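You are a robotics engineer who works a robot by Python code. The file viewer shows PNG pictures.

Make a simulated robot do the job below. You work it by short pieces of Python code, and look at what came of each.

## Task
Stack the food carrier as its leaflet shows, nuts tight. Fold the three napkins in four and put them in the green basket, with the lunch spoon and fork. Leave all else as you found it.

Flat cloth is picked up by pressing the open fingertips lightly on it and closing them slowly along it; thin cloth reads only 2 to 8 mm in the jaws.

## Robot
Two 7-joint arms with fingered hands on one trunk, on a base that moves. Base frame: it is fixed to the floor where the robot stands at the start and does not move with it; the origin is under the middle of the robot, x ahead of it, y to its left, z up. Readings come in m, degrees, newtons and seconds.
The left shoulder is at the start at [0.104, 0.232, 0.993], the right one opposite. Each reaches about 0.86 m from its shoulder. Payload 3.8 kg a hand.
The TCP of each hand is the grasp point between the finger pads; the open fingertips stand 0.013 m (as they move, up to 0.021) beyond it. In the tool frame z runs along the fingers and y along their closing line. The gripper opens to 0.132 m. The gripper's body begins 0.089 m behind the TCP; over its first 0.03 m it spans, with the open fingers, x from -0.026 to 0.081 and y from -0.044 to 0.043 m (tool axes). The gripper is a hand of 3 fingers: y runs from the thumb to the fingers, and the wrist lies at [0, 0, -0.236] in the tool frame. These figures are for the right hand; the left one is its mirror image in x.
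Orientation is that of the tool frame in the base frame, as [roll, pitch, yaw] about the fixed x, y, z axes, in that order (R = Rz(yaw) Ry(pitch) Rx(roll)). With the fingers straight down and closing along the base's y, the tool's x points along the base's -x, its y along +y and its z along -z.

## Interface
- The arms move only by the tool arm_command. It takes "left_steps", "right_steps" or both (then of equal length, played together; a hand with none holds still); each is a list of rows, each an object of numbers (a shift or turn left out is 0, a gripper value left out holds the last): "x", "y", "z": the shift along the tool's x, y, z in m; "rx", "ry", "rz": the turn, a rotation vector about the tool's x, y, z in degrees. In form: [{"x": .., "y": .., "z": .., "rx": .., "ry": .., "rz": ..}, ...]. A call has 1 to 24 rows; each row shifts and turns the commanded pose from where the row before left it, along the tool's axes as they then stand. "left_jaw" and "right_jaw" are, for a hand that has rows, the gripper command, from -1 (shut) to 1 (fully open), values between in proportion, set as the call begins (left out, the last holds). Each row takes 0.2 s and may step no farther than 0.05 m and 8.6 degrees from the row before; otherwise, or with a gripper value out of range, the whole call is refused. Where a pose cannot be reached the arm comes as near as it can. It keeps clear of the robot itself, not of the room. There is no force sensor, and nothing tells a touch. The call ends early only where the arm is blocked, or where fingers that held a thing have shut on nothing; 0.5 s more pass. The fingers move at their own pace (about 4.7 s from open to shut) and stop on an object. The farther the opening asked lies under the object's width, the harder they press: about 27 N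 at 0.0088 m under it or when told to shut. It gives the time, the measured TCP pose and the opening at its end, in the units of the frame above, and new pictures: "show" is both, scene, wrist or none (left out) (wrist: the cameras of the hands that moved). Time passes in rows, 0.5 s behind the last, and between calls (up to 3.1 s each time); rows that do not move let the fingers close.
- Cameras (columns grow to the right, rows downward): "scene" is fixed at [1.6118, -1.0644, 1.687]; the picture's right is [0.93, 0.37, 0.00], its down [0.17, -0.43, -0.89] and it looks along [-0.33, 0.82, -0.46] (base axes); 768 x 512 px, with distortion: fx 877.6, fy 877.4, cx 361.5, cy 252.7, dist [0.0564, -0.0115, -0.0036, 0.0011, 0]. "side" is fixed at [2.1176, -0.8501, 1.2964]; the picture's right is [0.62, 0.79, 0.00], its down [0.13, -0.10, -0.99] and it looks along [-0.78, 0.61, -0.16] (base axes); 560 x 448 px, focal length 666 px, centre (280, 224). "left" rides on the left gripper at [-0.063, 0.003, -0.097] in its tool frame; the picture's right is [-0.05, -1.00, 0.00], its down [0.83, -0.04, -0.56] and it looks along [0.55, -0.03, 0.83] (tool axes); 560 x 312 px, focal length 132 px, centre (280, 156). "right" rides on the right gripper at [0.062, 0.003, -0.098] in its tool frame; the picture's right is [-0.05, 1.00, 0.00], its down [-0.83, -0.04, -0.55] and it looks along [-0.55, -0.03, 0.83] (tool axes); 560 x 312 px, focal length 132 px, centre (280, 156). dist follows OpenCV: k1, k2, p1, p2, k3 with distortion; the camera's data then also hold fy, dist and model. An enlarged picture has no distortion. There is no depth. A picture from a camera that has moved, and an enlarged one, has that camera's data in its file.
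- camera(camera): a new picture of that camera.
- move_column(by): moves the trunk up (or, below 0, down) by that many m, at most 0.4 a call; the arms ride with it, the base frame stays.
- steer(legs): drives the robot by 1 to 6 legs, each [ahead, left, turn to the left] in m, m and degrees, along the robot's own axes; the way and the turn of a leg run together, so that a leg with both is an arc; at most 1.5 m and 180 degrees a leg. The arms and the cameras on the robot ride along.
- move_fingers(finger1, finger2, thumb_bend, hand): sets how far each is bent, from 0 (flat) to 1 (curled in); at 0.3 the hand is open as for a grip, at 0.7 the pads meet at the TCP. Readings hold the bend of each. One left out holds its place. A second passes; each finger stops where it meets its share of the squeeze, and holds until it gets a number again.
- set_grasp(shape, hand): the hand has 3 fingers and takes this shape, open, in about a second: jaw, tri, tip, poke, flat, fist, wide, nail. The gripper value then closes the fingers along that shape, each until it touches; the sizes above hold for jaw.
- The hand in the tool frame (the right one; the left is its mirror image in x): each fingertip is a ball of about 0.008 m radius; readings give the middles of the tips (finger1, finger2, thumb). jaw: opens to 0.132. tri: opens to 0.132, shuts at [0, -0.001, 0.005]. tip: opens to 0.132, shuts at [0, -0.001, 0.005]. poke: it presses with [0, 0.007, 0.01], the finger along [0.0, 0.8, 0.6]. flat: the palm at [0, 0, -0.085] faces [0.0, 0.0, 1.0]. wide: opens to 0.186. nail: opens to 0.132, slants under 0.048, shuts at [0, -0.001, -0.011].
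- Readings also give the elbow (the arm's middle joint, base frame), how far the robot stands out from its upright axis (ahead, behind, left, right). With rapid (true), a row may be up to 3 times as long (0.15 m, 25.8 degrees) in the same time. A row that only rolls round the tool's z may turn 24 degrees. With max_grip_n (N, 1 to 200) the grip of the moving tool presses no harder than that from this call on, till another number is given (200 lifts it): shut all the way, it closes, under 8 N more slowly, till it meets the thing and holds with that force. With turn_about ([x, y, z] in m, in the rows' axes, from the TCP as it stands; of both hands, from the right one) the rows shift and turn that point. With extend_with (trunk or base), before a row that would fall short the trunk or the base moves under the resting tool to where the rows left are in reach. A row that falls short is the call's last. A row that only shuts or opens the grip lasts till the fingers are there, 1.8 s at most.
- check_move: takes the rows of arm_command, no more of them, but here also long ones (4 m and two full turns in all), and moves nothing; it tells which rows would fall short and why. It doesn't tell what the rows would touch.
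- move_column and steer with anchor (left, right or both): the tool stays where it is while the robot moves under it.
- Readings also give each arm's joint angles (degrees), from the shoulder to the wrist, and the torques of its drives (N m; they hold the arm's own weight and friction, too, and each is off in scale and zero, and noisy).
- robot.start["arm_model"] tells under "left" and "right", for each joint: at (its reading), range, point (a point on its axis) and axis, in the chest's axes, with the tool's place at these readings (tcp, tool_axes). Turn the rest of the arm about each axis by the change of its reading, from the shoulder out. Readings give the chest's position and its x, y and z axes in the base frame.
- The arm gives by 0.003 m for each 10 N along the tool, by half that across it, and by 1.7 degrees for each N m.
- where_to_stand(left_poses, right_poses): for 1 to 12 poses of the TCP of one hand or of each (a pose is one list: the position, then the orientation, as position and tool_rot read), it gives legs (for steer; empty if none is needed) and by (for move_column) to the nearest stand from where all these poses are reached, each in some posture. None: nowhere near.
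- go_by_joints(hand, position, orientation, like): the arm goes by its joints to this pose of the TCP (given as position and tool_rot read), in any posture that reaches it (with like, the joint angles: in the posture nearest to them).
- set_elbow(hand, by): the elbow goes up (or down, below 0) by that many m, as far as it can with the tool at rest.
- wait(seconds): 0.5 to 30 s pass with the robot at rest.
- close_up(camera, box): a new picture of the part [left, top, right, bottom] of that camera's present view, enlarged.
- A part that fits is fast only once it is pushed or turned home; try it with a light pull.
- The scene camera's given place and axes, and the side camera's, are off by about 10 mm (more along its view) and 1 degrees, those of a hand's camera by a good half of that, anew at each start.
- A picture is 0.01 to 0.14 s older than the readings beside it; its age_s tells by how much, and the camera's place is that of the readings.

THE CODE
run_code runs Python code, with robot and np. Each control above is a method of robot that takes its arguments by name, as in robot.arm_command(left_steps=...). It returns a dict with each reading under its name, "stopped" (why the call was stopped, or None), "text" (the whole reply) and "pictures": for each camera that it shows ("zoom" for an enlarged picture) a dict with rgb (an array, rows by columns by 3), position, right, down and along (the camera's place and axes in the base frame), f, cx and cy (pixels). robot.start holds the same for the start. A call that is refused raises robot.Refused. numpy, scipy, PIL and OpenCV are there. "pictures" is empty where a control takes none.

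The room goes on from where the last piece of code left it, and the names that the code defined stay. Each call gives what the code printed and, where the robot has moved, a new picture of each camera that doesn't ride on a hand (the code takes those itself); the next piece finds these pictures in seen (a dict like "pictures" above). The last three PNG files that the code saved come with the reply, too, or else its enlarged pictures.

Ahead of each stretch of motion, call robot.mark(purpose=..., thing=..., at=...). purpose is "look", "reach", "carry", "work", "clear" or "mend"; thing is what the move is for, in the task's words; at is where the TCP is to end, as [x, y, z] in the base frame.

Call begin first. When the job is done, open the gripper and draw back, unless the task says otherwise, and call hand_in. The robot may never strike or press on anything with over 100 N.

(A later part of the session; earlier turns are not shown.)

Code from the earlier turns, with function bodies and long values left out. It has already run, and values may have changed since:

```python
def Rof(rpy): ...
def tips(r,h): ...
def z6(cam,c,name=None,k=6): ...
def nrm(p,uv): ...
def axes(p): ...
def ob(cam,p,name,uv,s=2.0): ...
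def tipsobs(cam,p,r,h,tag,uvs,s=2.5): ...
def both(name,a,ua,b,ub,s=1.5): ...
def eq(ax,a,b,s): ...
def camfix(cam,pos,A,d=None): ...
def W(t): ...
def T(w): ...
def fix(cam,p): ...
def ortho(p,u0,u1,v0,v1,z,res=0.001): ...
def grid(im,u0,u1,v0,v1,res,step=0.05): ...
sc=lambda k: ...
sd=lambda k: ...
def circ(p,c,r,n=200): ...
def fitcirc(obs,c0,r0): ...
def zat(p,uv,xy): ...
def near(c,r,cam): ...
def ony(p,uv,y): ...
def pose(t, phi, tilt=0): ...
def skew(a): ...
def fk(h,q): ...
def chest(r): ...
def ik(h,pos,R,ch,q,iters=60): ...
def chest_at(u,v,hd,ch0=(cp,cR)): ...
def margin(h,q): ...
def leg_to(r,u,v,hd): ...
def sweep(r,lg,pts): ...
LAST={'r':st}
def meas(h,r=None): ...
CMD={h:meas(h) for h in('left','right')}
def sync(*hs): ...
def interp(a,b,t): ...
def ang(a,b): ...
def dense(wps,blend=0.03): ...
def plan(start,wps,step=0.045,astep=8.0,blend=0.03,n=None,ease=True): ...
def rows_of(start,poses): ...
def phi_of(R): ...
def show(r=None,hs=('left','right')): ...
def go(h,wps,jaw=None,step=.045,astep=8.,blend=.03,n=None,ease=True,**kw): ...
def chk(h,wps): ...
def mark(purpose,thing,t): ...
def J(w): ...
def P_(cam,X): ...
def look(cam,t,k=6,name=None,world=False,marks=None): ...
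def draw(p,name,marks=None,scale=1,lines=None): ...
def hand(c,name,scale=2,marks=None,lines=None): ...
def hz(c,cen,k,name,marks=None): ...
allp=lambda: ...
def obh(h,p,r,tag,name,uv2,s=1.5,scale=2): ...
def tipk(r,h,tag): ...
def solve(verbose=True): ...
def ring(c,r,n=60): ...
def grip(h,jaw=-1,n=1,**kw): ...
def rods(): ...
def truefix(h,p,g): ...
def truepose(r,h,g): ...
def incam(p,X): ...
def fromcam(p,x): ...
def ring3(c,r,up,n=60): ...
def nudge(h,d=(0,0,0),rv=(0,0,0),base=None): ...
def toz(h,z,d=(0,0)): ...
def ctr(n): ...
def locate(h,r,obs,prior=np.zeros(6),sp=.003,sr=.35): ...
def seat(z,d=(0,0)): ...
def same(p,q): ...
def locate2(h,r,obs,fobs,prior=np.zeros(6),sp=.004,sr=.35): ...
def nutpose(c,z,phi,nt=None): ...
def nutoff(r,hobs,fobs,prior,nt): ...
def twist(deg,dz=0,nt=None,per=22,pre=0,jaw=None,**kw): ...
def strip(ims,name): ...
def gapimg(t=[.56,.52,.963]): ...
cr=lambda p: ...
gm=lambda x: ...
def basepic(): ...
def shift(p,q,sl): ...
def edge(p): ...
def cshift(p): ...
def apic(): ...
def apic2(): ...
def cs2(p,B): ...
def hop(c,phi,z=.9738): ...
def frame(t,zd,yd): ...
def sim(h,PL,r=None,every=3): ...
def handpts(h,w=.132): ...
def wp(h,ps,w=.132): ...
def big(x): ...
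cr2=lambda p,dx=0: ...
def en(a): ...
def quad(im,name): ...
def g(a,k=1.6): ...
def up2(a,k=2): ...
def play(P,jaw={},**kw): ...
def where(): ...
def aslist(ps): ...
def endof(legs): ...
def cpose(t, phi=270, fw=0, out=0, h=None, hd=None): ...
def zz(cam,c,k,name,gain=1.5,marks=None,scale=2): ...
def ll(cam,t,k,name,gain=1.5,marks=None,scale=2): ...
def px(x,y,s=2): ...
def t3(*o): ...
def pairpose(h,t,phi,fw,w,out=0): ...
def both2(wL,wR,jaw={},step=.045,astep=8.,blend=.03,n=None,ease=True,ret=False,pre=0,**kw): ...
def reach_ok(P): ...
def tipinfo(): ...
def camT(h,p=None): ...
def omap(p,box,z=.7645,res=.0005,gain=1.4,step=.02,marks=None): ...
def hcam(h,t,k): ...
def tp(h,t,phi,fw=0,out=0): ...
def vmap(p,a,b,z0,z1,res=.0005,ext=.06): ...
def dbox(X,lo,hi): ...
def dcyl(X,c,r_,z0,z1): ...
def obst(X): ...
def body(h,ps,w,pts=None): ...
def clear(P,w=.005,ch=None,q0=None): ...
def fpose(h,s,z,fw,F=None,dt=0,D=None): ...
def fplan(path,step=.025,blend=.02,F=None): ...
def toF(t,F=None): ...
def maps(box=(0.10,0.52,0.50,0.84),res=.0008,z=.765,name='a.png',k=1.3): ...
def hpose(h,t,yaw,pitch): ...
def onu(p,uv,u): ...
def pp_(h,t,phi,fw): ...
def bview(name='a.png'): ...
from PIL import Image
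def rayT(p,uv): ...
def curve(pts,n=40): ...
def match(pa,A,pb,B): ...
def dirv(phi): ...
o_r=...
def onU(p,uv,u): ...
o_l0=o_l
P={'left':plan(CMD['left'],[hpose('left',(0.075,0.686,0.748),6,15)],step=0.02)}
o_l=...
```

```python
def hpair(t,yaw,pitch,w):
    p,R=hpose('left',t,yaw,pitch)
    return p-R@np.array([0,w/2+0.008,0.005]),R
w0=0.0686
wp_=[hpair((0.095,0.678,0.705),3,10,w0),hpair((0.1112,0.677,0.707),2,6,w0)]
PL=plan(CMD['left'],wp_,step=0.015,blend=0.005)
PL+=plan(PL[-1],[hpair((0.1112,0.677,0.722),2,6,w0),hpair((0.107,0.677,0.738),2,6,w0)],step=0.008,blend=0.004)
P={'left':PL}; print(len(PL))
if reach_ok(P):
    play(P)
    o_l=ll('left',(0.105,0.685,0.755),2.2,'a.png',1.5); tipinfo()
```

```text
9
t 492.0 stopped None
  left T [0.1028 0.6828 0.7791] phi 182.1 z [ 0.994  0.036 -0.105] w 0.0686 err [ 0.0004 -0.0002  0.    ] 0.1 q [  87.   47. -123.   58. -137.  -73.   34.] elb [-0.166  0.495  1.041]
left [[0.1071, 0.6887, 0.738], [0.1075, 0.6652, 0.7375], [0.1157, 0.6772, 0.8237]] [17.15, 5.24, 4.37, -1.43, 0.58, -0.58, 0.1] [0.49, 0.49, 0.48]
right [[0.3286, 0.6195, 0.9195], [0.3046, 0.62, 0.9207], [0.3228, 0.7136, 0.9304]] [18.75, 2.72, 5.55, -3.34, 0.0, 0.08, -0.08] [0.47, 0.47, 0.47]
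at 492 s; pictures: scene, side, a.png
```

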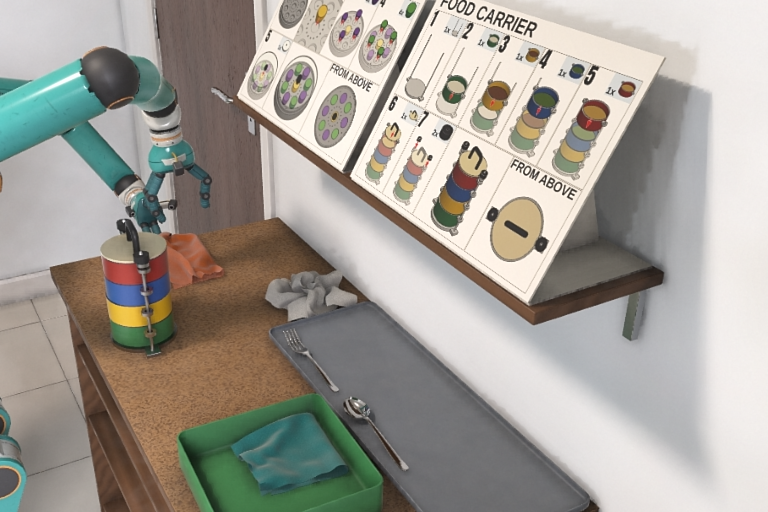

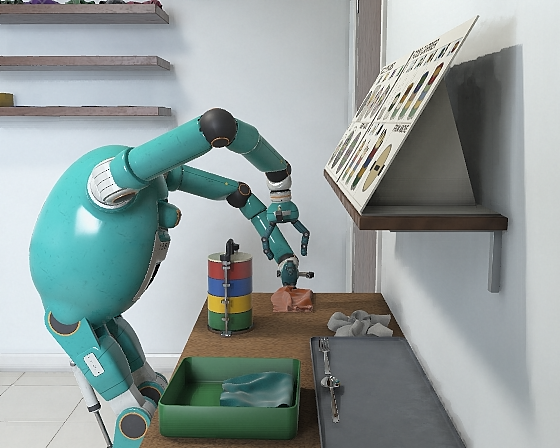

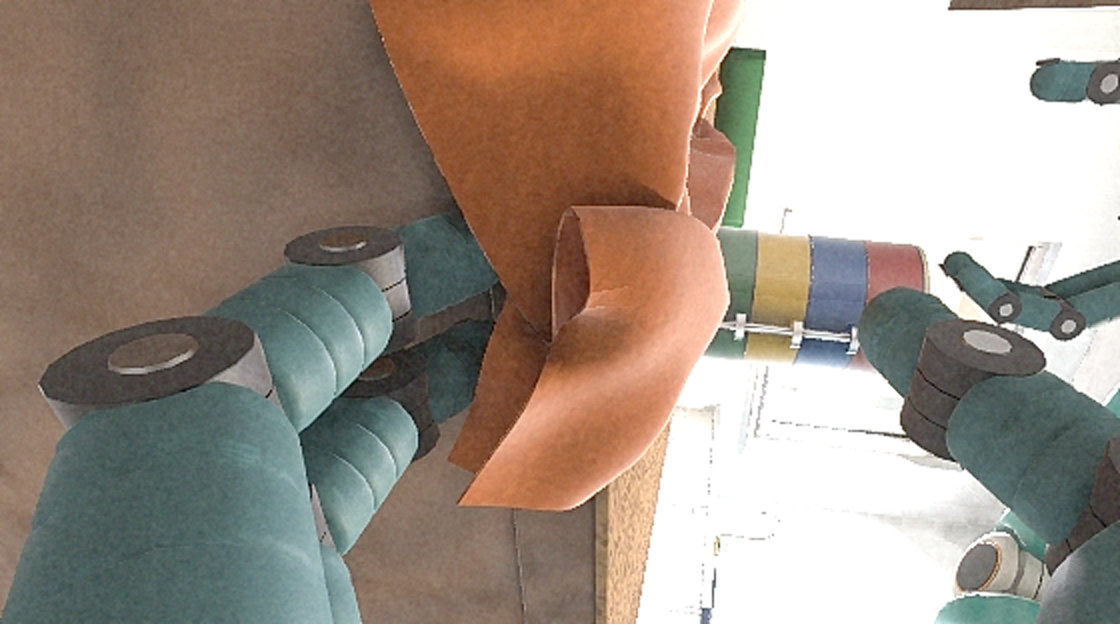

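```python
PL=[]
for i in range(1,14):
    w=max(w0-0.028*0.2*(i+0.6),0); f=min(i/5,1)
    PL.append(hpair((0.107+0.003*f-0.004*max(0,(i-8)/5),0.677,0.738+0.018*f+0.004*max(0,(i-8)/5)),2,6+6*i/13,w))
P={'left':PL}
if reach_ok(P):
    play(P,{'left':-1})
    o_l=ll('left',(0.105,0.685,0.765),2.2,'a.png',1.5); tipinfo()
    o_r=ll('right',(0.11,0.68,0.77),6,'b.png',1.3)
```

```text
t 495.1 stopped None
  left T [0.0991 0.6829 0.7677] phi 183.0 z [ 0.977  0.035 -0.21 ] w 0.0 err [0.0003 0.     0.0003] 0.2 q [  89.   48. -125.   61. -139.  -68.   34.] elb [-0.168  0.499  1.056]
left [[0.108, 0.6894, 0.7616], [0.109, 0.6647, 0.7618], [0.111, 0.6772, 0.7759]] [17.35, 6.05, 4.05, -1.57, 0.51, -0.62, 0.03] [0.7, 0.7, 0.7]
right [[0.3287, 0.6195, 0.9196], [0.3047, 0.6201, 0.9208], [0.3229, 0.7137, 0.9305]] [18.73, 2.54, 5.91, -3.21, -0.04, 0.09, -0.08] [0.47, 0.47, 0.47]
at 495 s; pictures: scene, side, a.png, b.png
```

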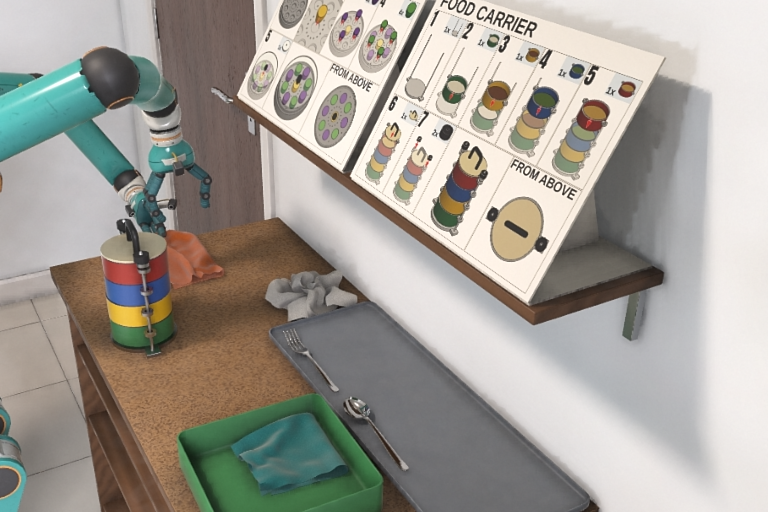

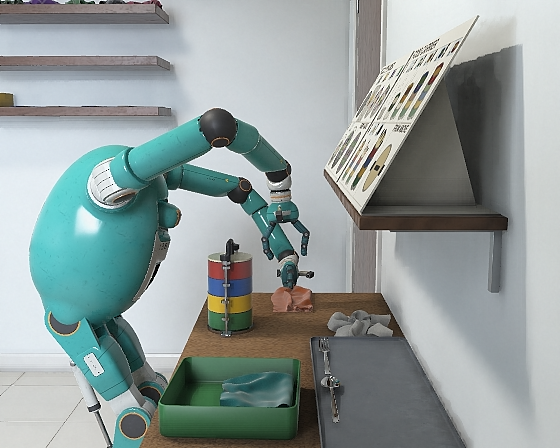

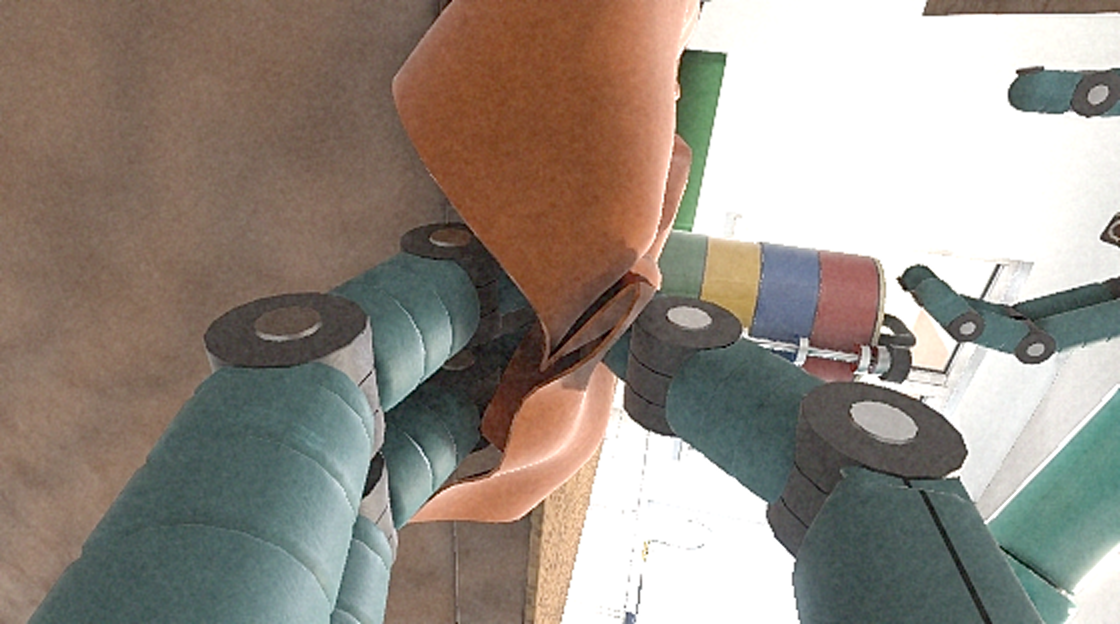

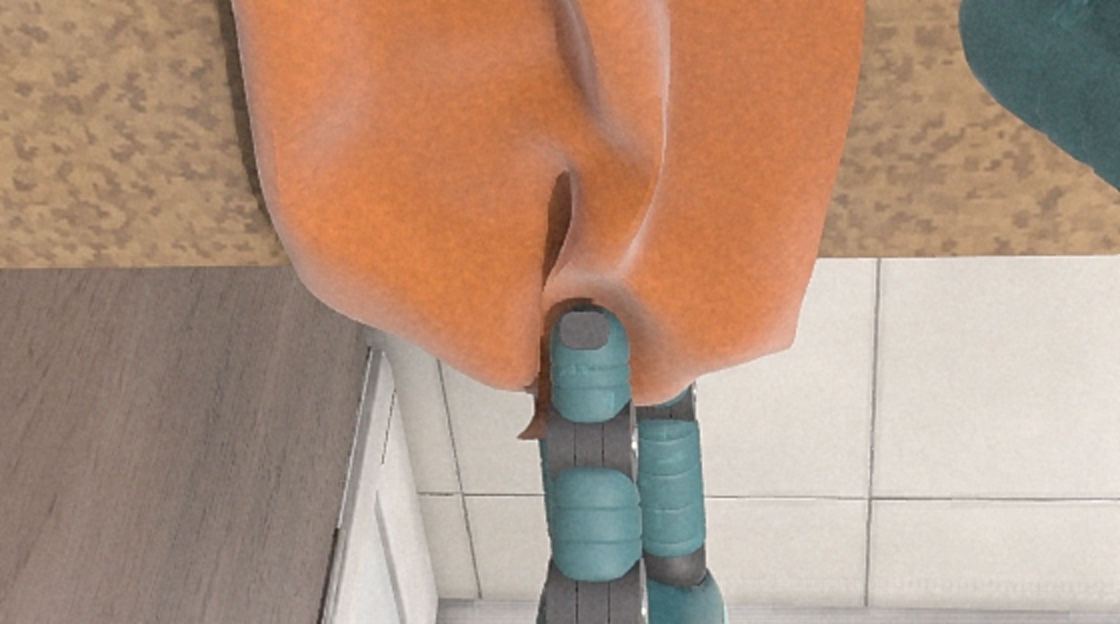

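```python
wL=[hpose('left',(0.115,0.677,0.80),6,24),hpose('left',(0.18,0.676,0.93),10,58),tp('left',(0.235,0.672,1.03),215,8),tp('left',(0.255,0.665,1.10),270,10)]
wR=[tp('right',(0.36,0.64,1.07),260,8),tp('right',(0.50,0.565,1.09),250,10)]
PL=plan(CMD['left'],wL,step=0.035); n=len(PL)
PR=plan(CMD['right'],wR,n=n-6); PR+=[PR[-1]]*6
P={'left':PL,'right':PR}; print(n); clear(P,0.07)
if reach_ok(P):
    mark('carry','orange napkin',(0.255,0.665,1.10))
    play(P,{'right':J(0.11)})
    o_s=ll('scene',(0.25,0.66,0.96),3.2,'a.png',1.3,scale=1.5)
    o_r=ll('right',(0.25,0.66,0.96),2.2,'b.png',1.3)
    o_d=ll('side',(0.25,0.66,0.96),4,'c.png',1.4)
```

```text
18
left {} ik 0.1858 q [93, 23, -145, 69, -162, -61, 34] [168, 57, -127, 112, -139, -7, 170]
right {'carrier': (0.064, 9, 0)} ik 0.0 q [135, 54, -113, 103, 109, -88, -108] [157, 93, -109, 122, 117, -63, -105]
hands 0.172
left left hand would fall short: row 7, 8, 9, 10, 11, 12, 13, 15, 16, 17 (row 7: joint 3, 5 at its end (1 is at the shoulder); short by 0.021 m and 5.0 degrees; another posture of the arm reaches the last pose; with extend_with the robot looks for a place from which the rows are in reach)
left fingertips at the last pose, as now bent (base frame): [[0.606, 0.366, 1.091], [0.625, 0.351, 1.092], [0.624, 0.369, 1.094]]
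at 495 s; pictures: scene, side
```

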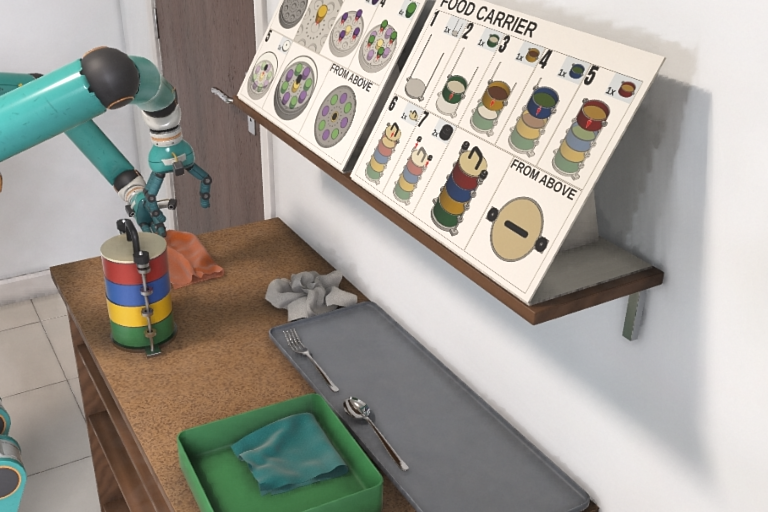

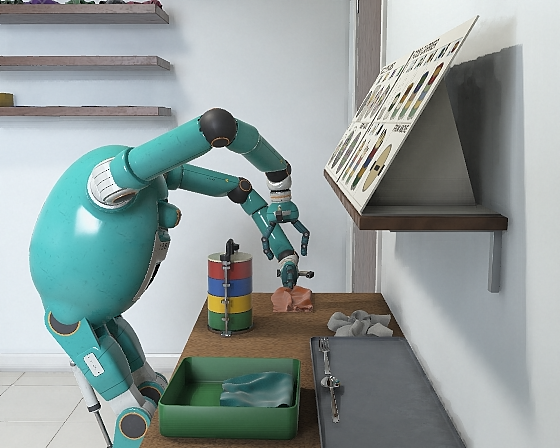

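```python
def tryP(wL,step=0.035):
    PL=plan(CMD['left'],wL,step=step)
    t=robot.check_move(left_steps=rows_of(CMD['left'],PL))['text'] if False else None
    print(len(PL),end=' '); ok=reach_ok({'left':PL}); print(ok); clear({'left':PL}); return PL
c1=[hpose('left',(0.112,0.677,0.80),12,26),hpose('left',(0.135,0.676,0.865),22,42),tp('left',(0.18,0.674,0.96),240,25),tp('left',(0.22,0.668,1.05),262,13),tp('left',(0.235,0.665,1.10),270,10)]
c2=[hpose('left',(0.112,0.677,0.80),14,24),hpose('left',(0.135,0.676,0.865),30,38),tp('left',(0.18,0.674,0.96),245,30),tp('left',(0.22,0.668,1.05),265,15),tp('left',(0.235,0.665,1.10),270,10)]
c3=[hpose('left',(0.112,0.677,0.80),20,22),hpose('left',(0.135,0.676,0.865),40,32),tp('left',(0.18,0.674,0.96),250,38),tp('left',(0.22,0.668,1.05),268,18),tp('left',(0.235,0.665,1.10),270,10)]
for c in (c1,c2,c3): tryP(c)
```

```text
16 True
left {} ik 0.0001 q [93, 33, -138, 69, -138, -61, 32] [159, 62, -123, 115, -40, 68, 56]
16 True
left {} ik 0.0002 q [92, 38, -126, 69, -138, -61, 22] [130, 72, -75, 121, -78, 96, 72]
16 True
left {} ik 0.0002 q [56, 30, -125, 69, -138, -61, 5] [116, 70, -43, 126, -97, 113, 73]
at 495 s; pictures: scene, side
```

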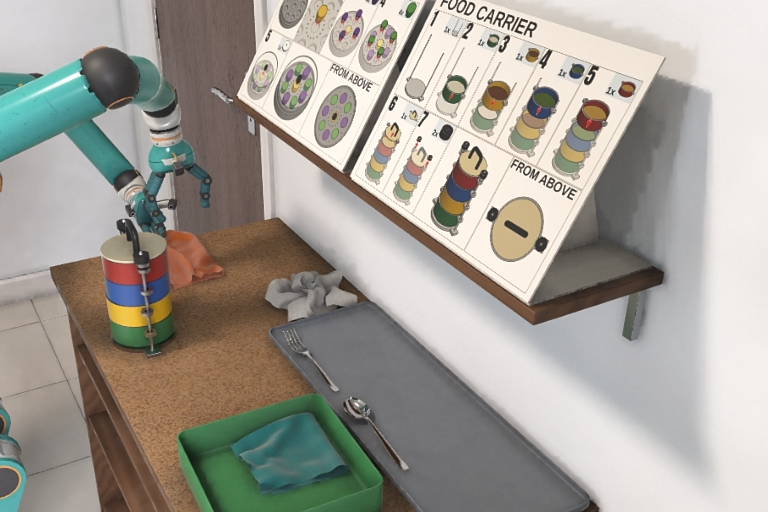

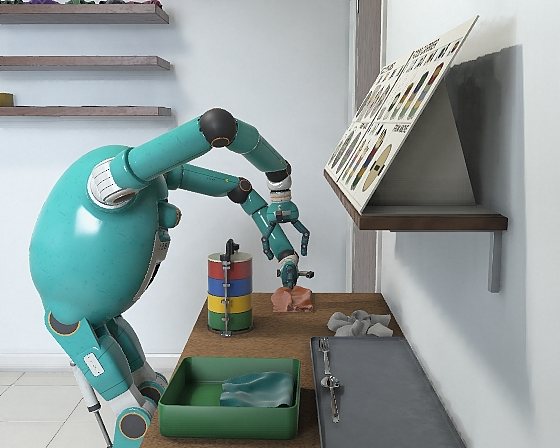

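```python
wL=[hpose('left',(0.112,0.677,0.80),13,25),hpose('left',(0.135,0.676,0.865),25,40.5),tp('left',(0.185,0.674,0.96),242,27),tp('left',(0.228,0.668,1.05),263,14),tp('left',(0.245,0.665,1.10),270,10)]
PL=plan(CMD['left'],wL,step=0.032,astep=7); n=len(PL)
PR=plan(CMD['right'],wR,n=n-6); PR+=[PR[-1]]*6
P={'left':PL,'right':PR}; print(n); clear(P,0.07)
if reach_ok(P):
    mark('carry','orange napkin',(0.245,0.665,1.10))
    play(P,{'right':J(0.11)})
    o_s=ll('scene',(0.25,0.66,0.96),3.2,'a.png',1.3,scale=1.5)
    o_r=ll('right',(0.25,0.66,0.96),2.2,'b.png',1.3)
    o_d=ll('side',(0.25,0.66,0.96),4,'c.png',1.4)
```

```text
18
left {} ik 0.0001 q [92, 36, -128, 68, -138, -62, 31] [146, 66, -101, 118, -58, 80, 65]
right {'carrier': (0.064, 9, 0)} ik 0.0 q [135, 54, -113, 103, 109, -88, -108] [157, 93, -109, 122, 117, -63, -105]
hands 0.184
t 499.2 stopped None
  left T [0.2421 0.6707 1.0995] phi 270.0 z [-0.002  0.17  -0.985] w 0.0 err [ 0.0011 -0.0003  0.001 ] 0.2 q [ 145.   36. -100.   78.  -59.   81.   66.] elb [-0.016  0.482  1.34 ]
  right T [0.4974 0.5646 1.0908] phi 250.0 z [ 0.062  0.16  -0.985] w 0.108 err [0.0004 0.0006 0.0004] 0.2 q [ 150.   93. -105.  122.  112.  -90. -104.] elb [0.714 0.339 1.295]
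at 500 s; pictures: scene, side, a.png, b.png, c.png
```

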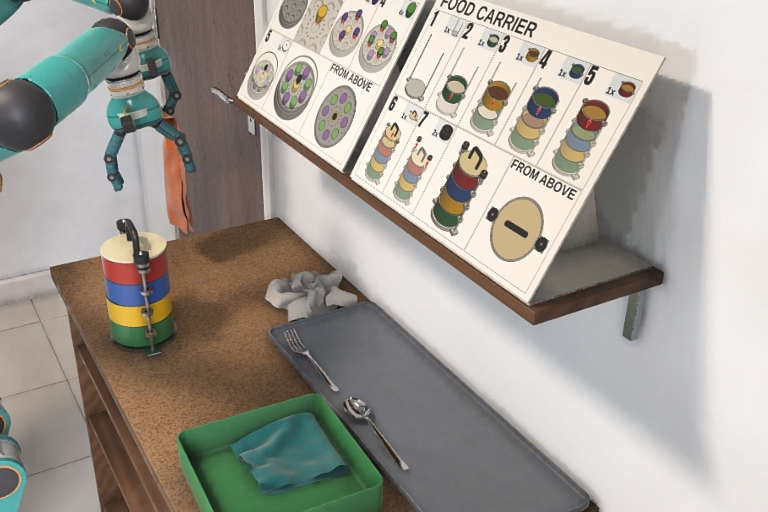

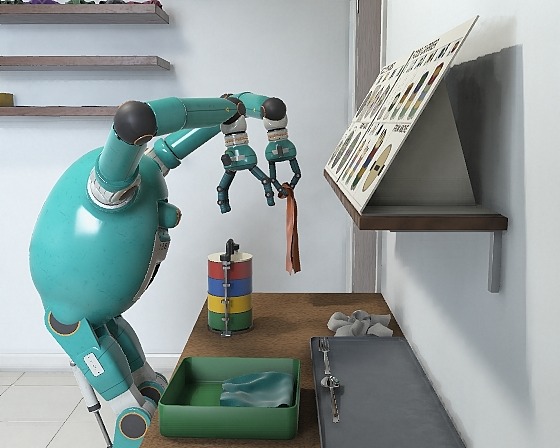

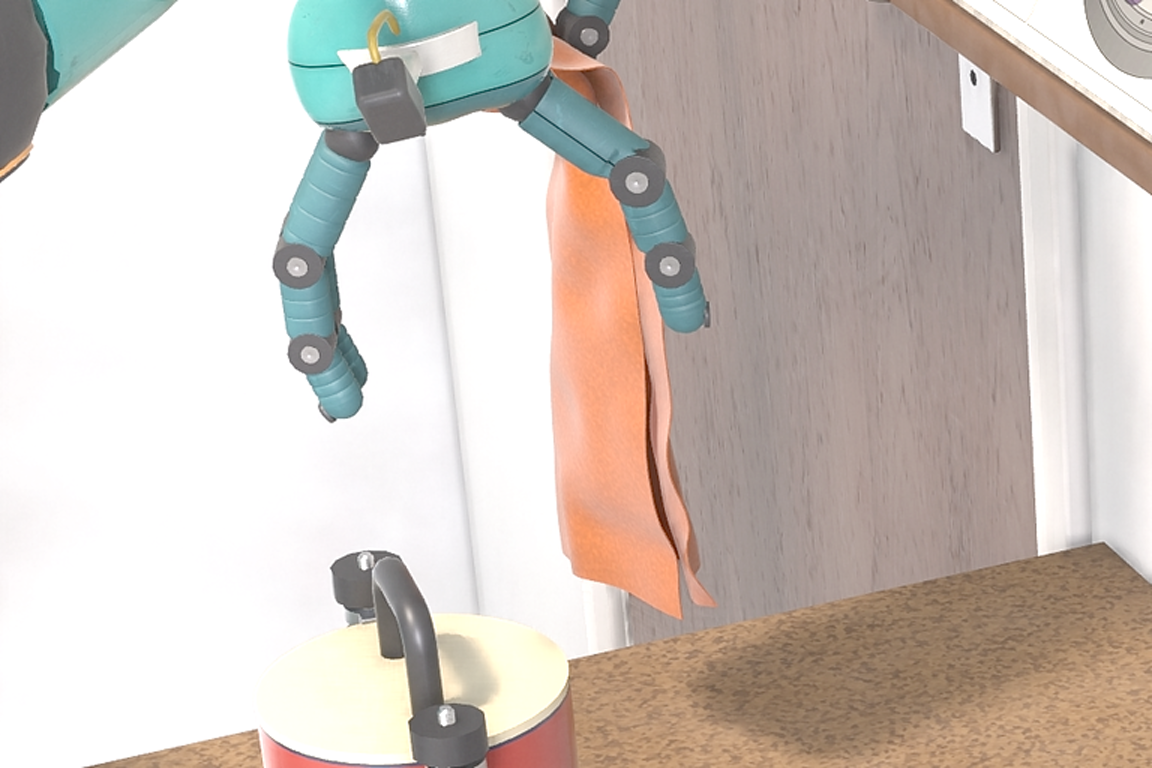

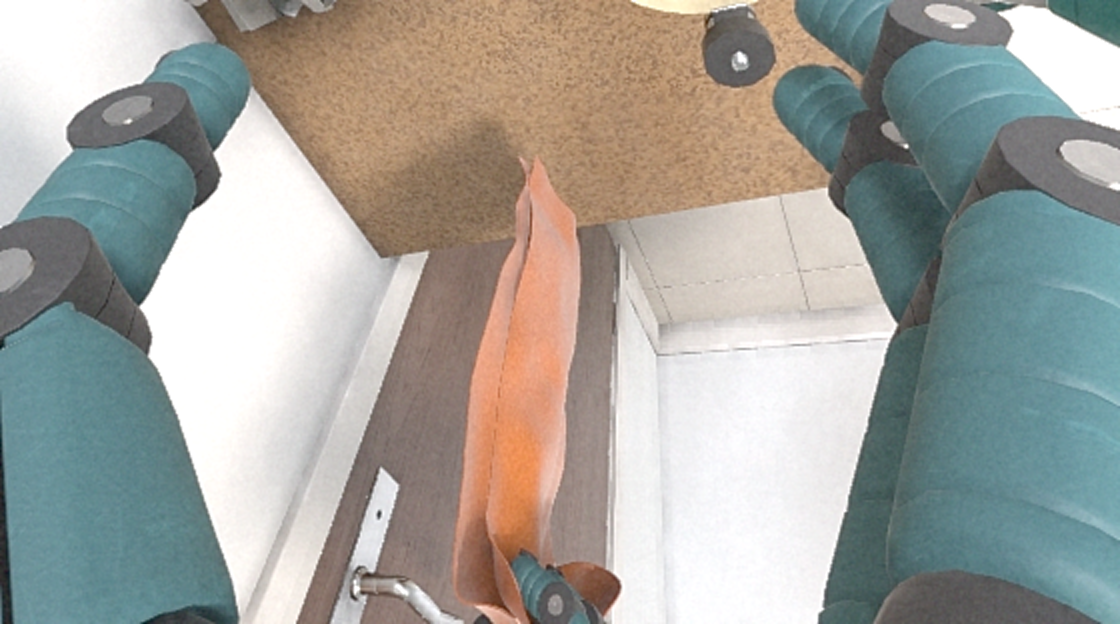

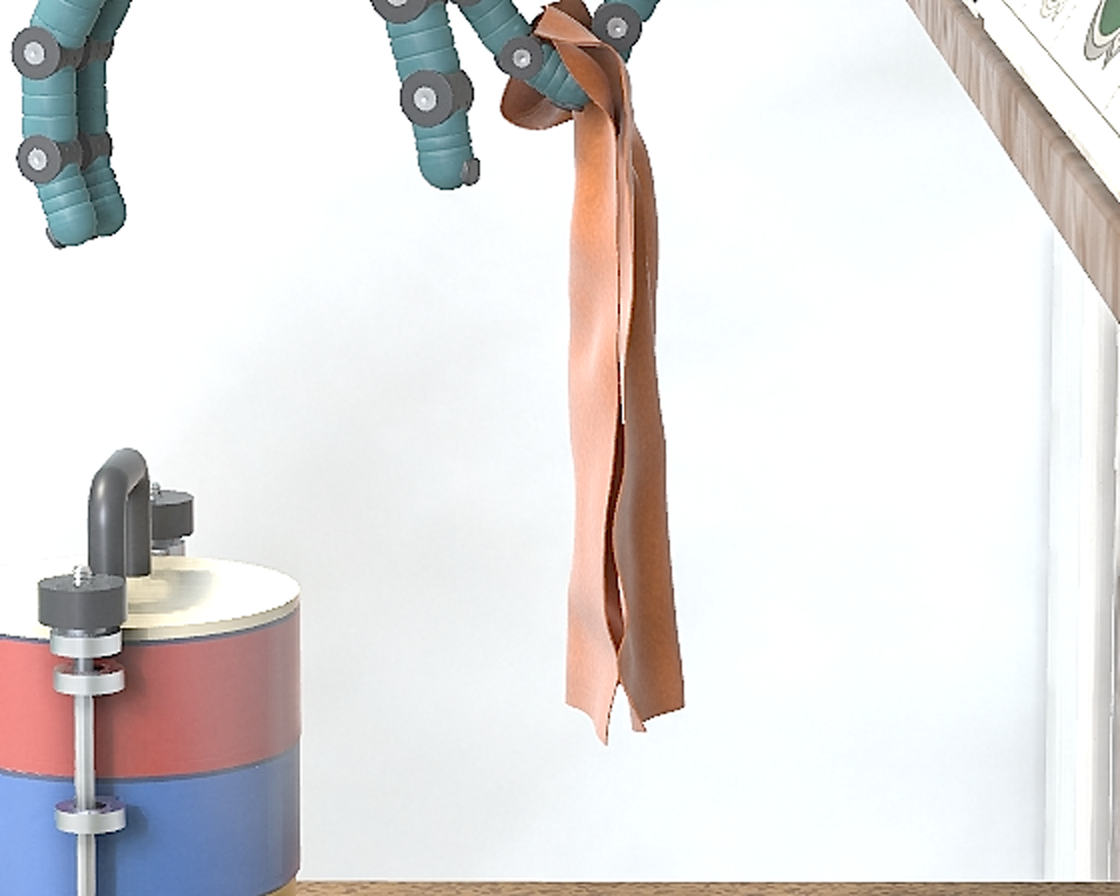

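```python
t3((o_s,px(682,617,1.5)),(o_d,px(606,743)),(o_r,px(538,157)))
t3((o_s,px(715,606,1.5)),(o_d,px(645,731)),(o_r,px(521,157)))
t3((o_s,px(572,573,1.5)),(o_r,px(574,220)))
o_l=ll('left',(0.245,0.665,1.0),1.8,'a.png',1.3)
mark('carry','orange napkin',(0.99,0.665,1.10))
r=robot.steer(legs=[leg_to(LAST['r'],0.965,.157,90)]);LAST['r']=r;sync()
print(r['stopped'],where()); show()
```

```text
[0.2968 0.6775 0.8603] [0.0069, 0.0007, 0.0062]
[0.3028 0.6902 0.8651] [0.0076, 0.0013, 0.0084]
[0.231  0.6607 0.8624] [0.005, 0.005]
None (np.float64(0.9774741304712661), np.float64(0.16051783159338598), 90.30000000000001)
t 508.3 stopped None
  left T [0.9994 0.6774 1.0994] phi 270.0 z [ 0.     0.172 -0.985] w 0.0 err [0. 0. 0.] 0.0 q [ 145.   36. -100.   78.  -59.   81.   66.] elb [0.741 0.487 1.34 ]
  right T [1.2549 0.5709 1.0908] phi 250.1 z [ 0.062  0.16  -0.985] w 0.108 err [0. 0. 0.] 0.0 q [ 150.   93. -105.  122.  112.  -90. -104.] elb [1.473 0.345 1.295]
at 508 s; pictures: scene, side, a.png
```

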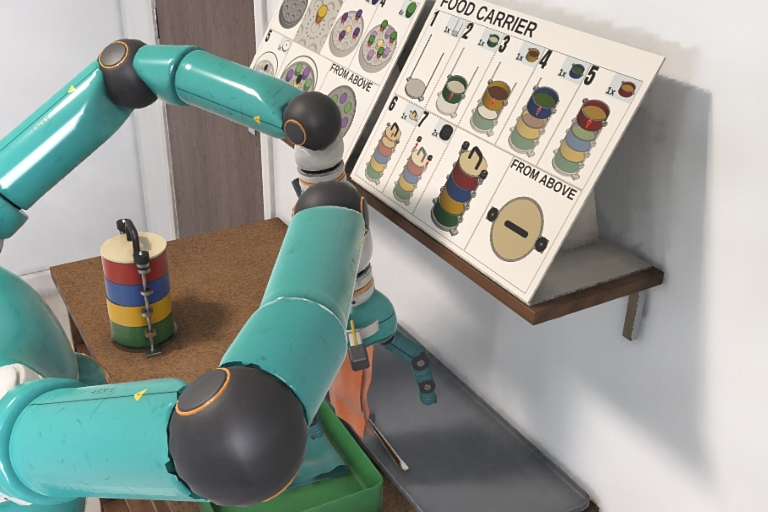

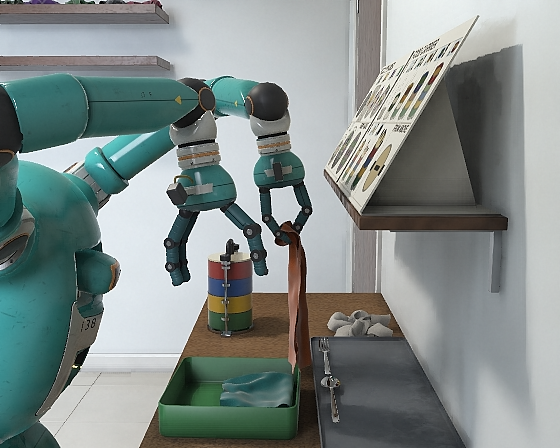

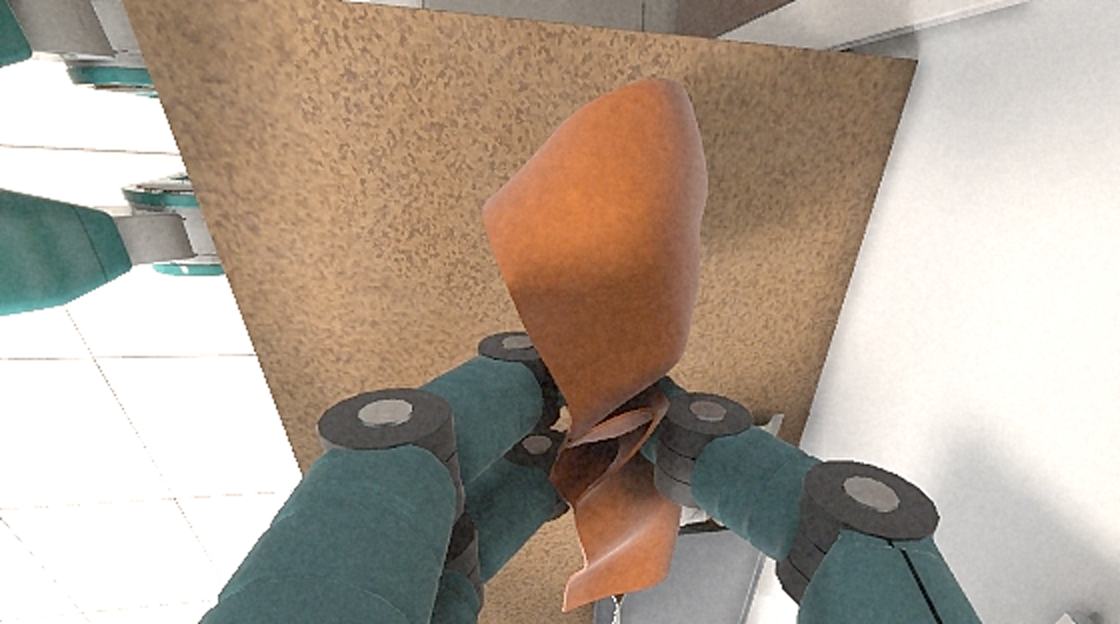

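```python
o_r=ll('right',(1.0,0.62,0.88),2.0,'a.png',1.3)
o_d=ll('side',(1.0,0.62,0.93),2.6,'b.png',1.4)
o_l=ll('left',(1.0,0.60,0.78),2.2,'c.png',1.3)
```

```text
at 510 s; pictures: a.png, b.png, c.png
```

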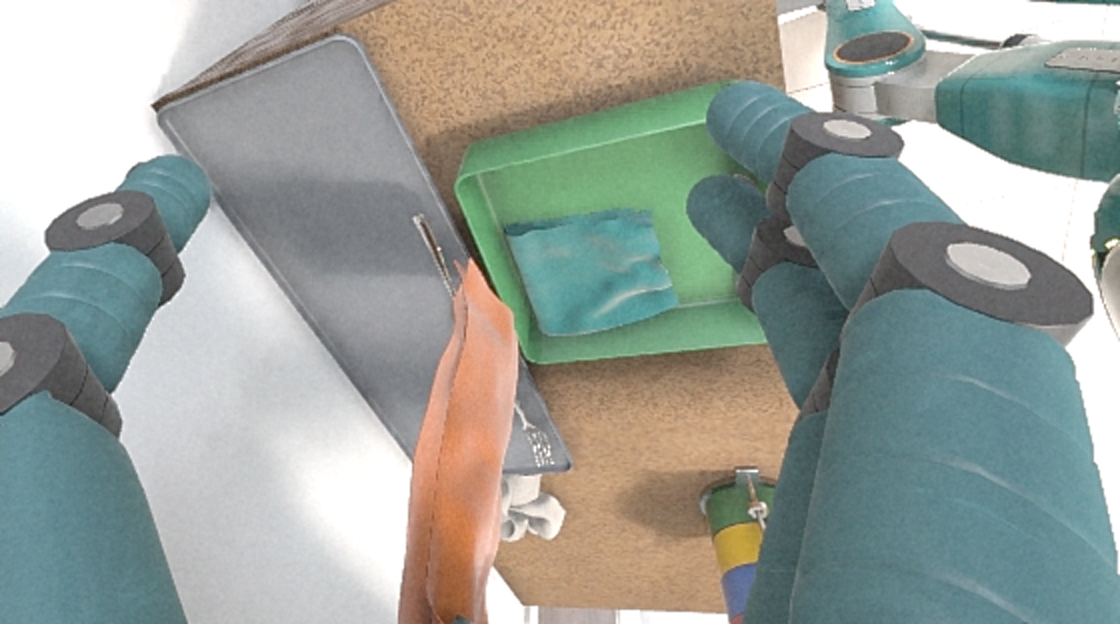

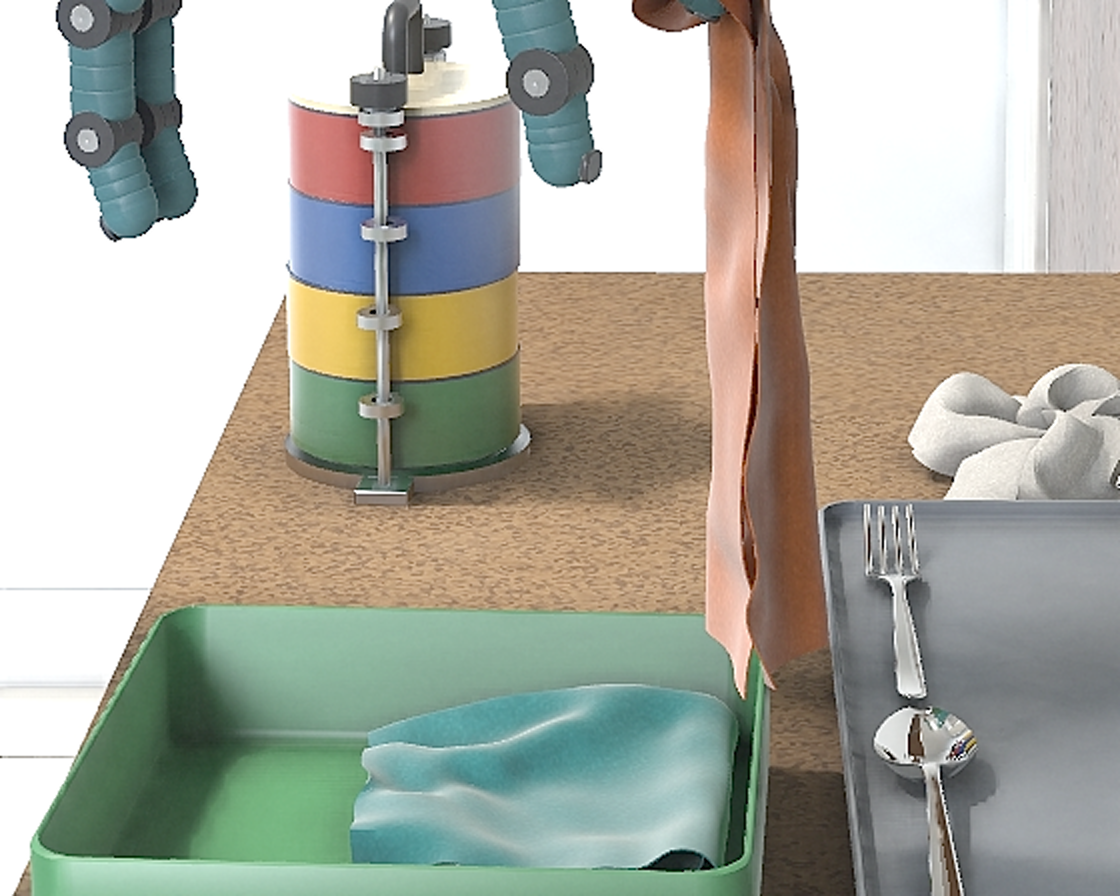

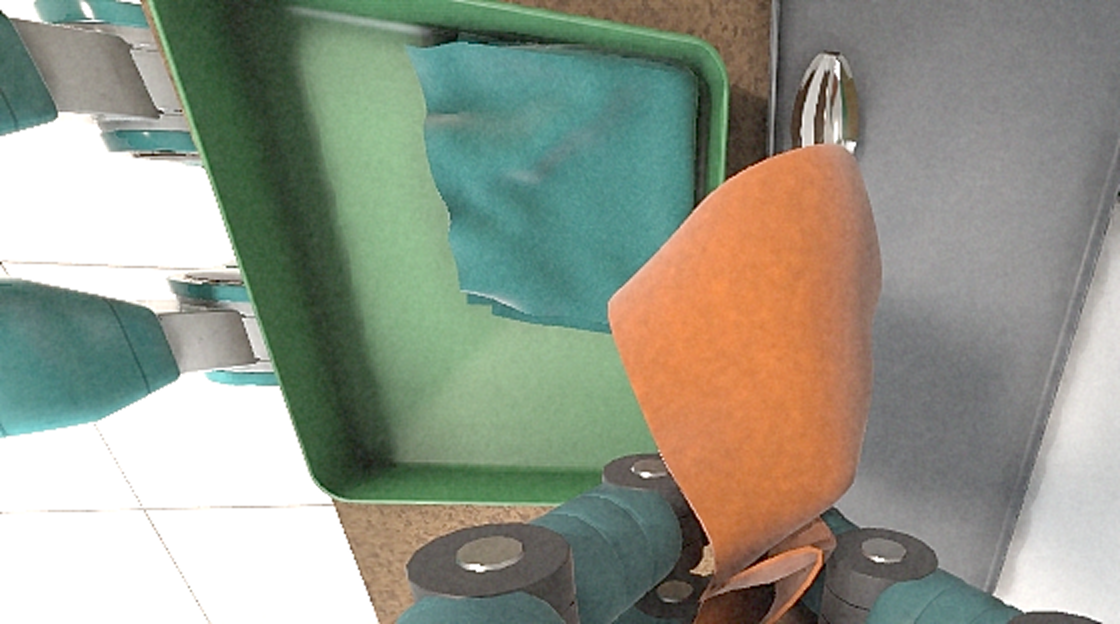

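```python
t3((o_r,px(471,260)),(o_d,px(745,697)))
t3((o_r,px(456,262)),(o_d,px(773,688)))
t3((o_r,px(513,318)),(o_d,px(708,630)))
Image.fromarray(np.concatenate([np.array(omap(o_r,(0.85,1.15,0.42,0.72),z=0.823,res=0.0005)),np.array(omap(o_l,(0.85,1.15,0.42,0.72),z=0.823,res=0.0005))],1)).save('a.png')
Image.fromarray(np.concatenate([np.array(omap(o_r,(0.85,1.15,0.42,0.72),z=0.772,res=0.0005)),np.array(omap(o_l,(0.85,1.15,0.42,0.72),z=0.772,res=0.0005))],1)).save('b.png')
```

```text
[1.0503 0.6829 0.8568] [0.0023, 0.0023]
[1.0562 0.6928 0.8627] [0.0018, 0.0018]
[0.9748 0.6713 0.8533] [0.0009, 0.0009]
at 510 s; pictures: a.png, b.png
```

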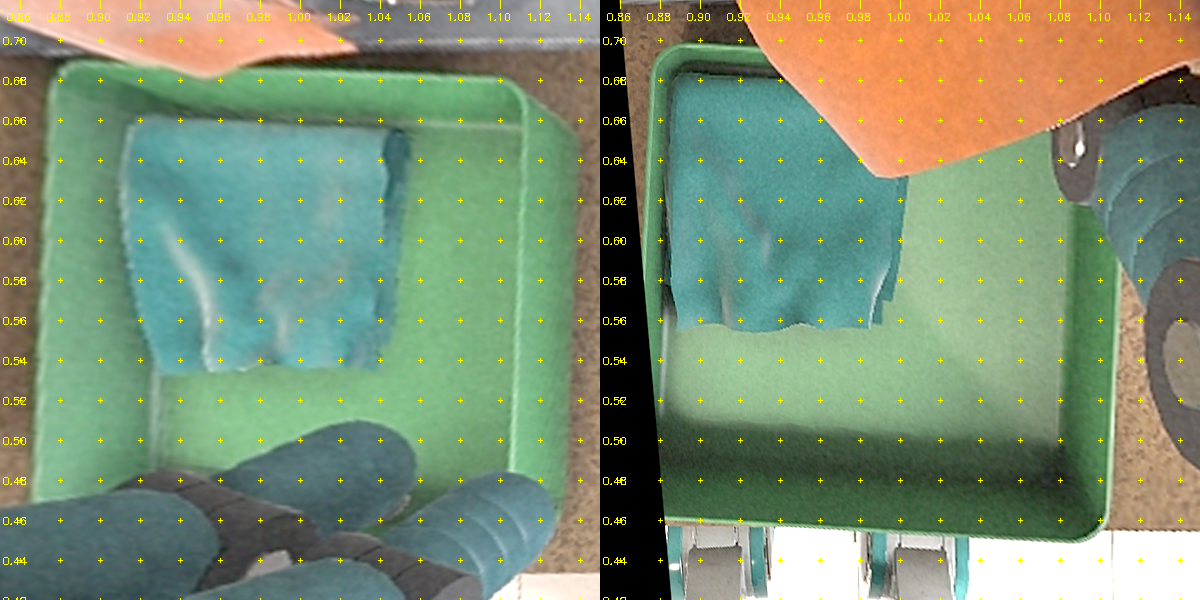

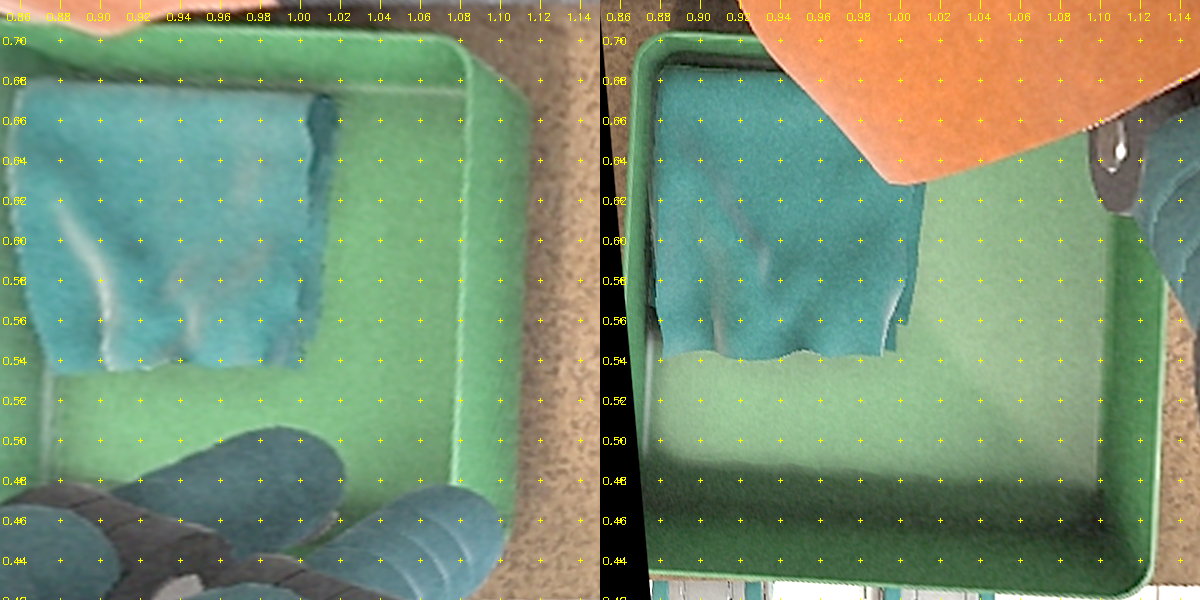

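```python
U0=1.04
pts=[((1.025,.61,1.098),265,8),((U0,.54,1.088),262,6),((U0,.518,1.024),262,6),((U0,.543,.997),262,7),((U0,.60,.973),262,10),((U0,.655,.934),262,13),((U0,.680,.886),262,15)]
PL=plan(CMD['left'],[pp_('left',*a) for a in pts],step=0.025,blend=0.02)
P={'left':PL}; print(len(PL)); clear({'left':PL,'right':[CMD['right']]*len(PL)})
if reach_ok(P):
    mark('work','orange napkin',(U0,0.68,0.886))
    play(P)
    o_r=ll('right',(1.03,0.60,0.80),3.0,'a.png',1.3)
    o_d=ll('side',(1.03,0.60,0.83),3.6,'b.png',1.4)
    o_l=ll('left',(1.03,0.60,0.78),1.7,'c.png',1.3)
```

```text
18
left {'shelf': (0.065, 0, 16), 'basket': (0.053, 17, 6)} ik 0.0 q [132, 26, -111, 80, -79, 55, 66] [151, 38, -95, 107, -55, 81, 84]
right {} ik 0.0 q [150, 93, -105, 122, 112, -90, -104] [150, 93, -105, 122, 112, -90, -104]
hands 0.133
t 513.9 stopped None
  left T [1.0369 0.6842 0.8896] phi 262.2 z [ 0.033  0.257 -0.966] w 0.0 err [ 0.0011 -0.0003 -0.0007] 0.2 q [ 131.   26. -110.   87.  -79.   56.   76.] elb [0.78  0.529 1.254]
at 514 s; pictures: scene, side, a.png, b.png, c.png
```

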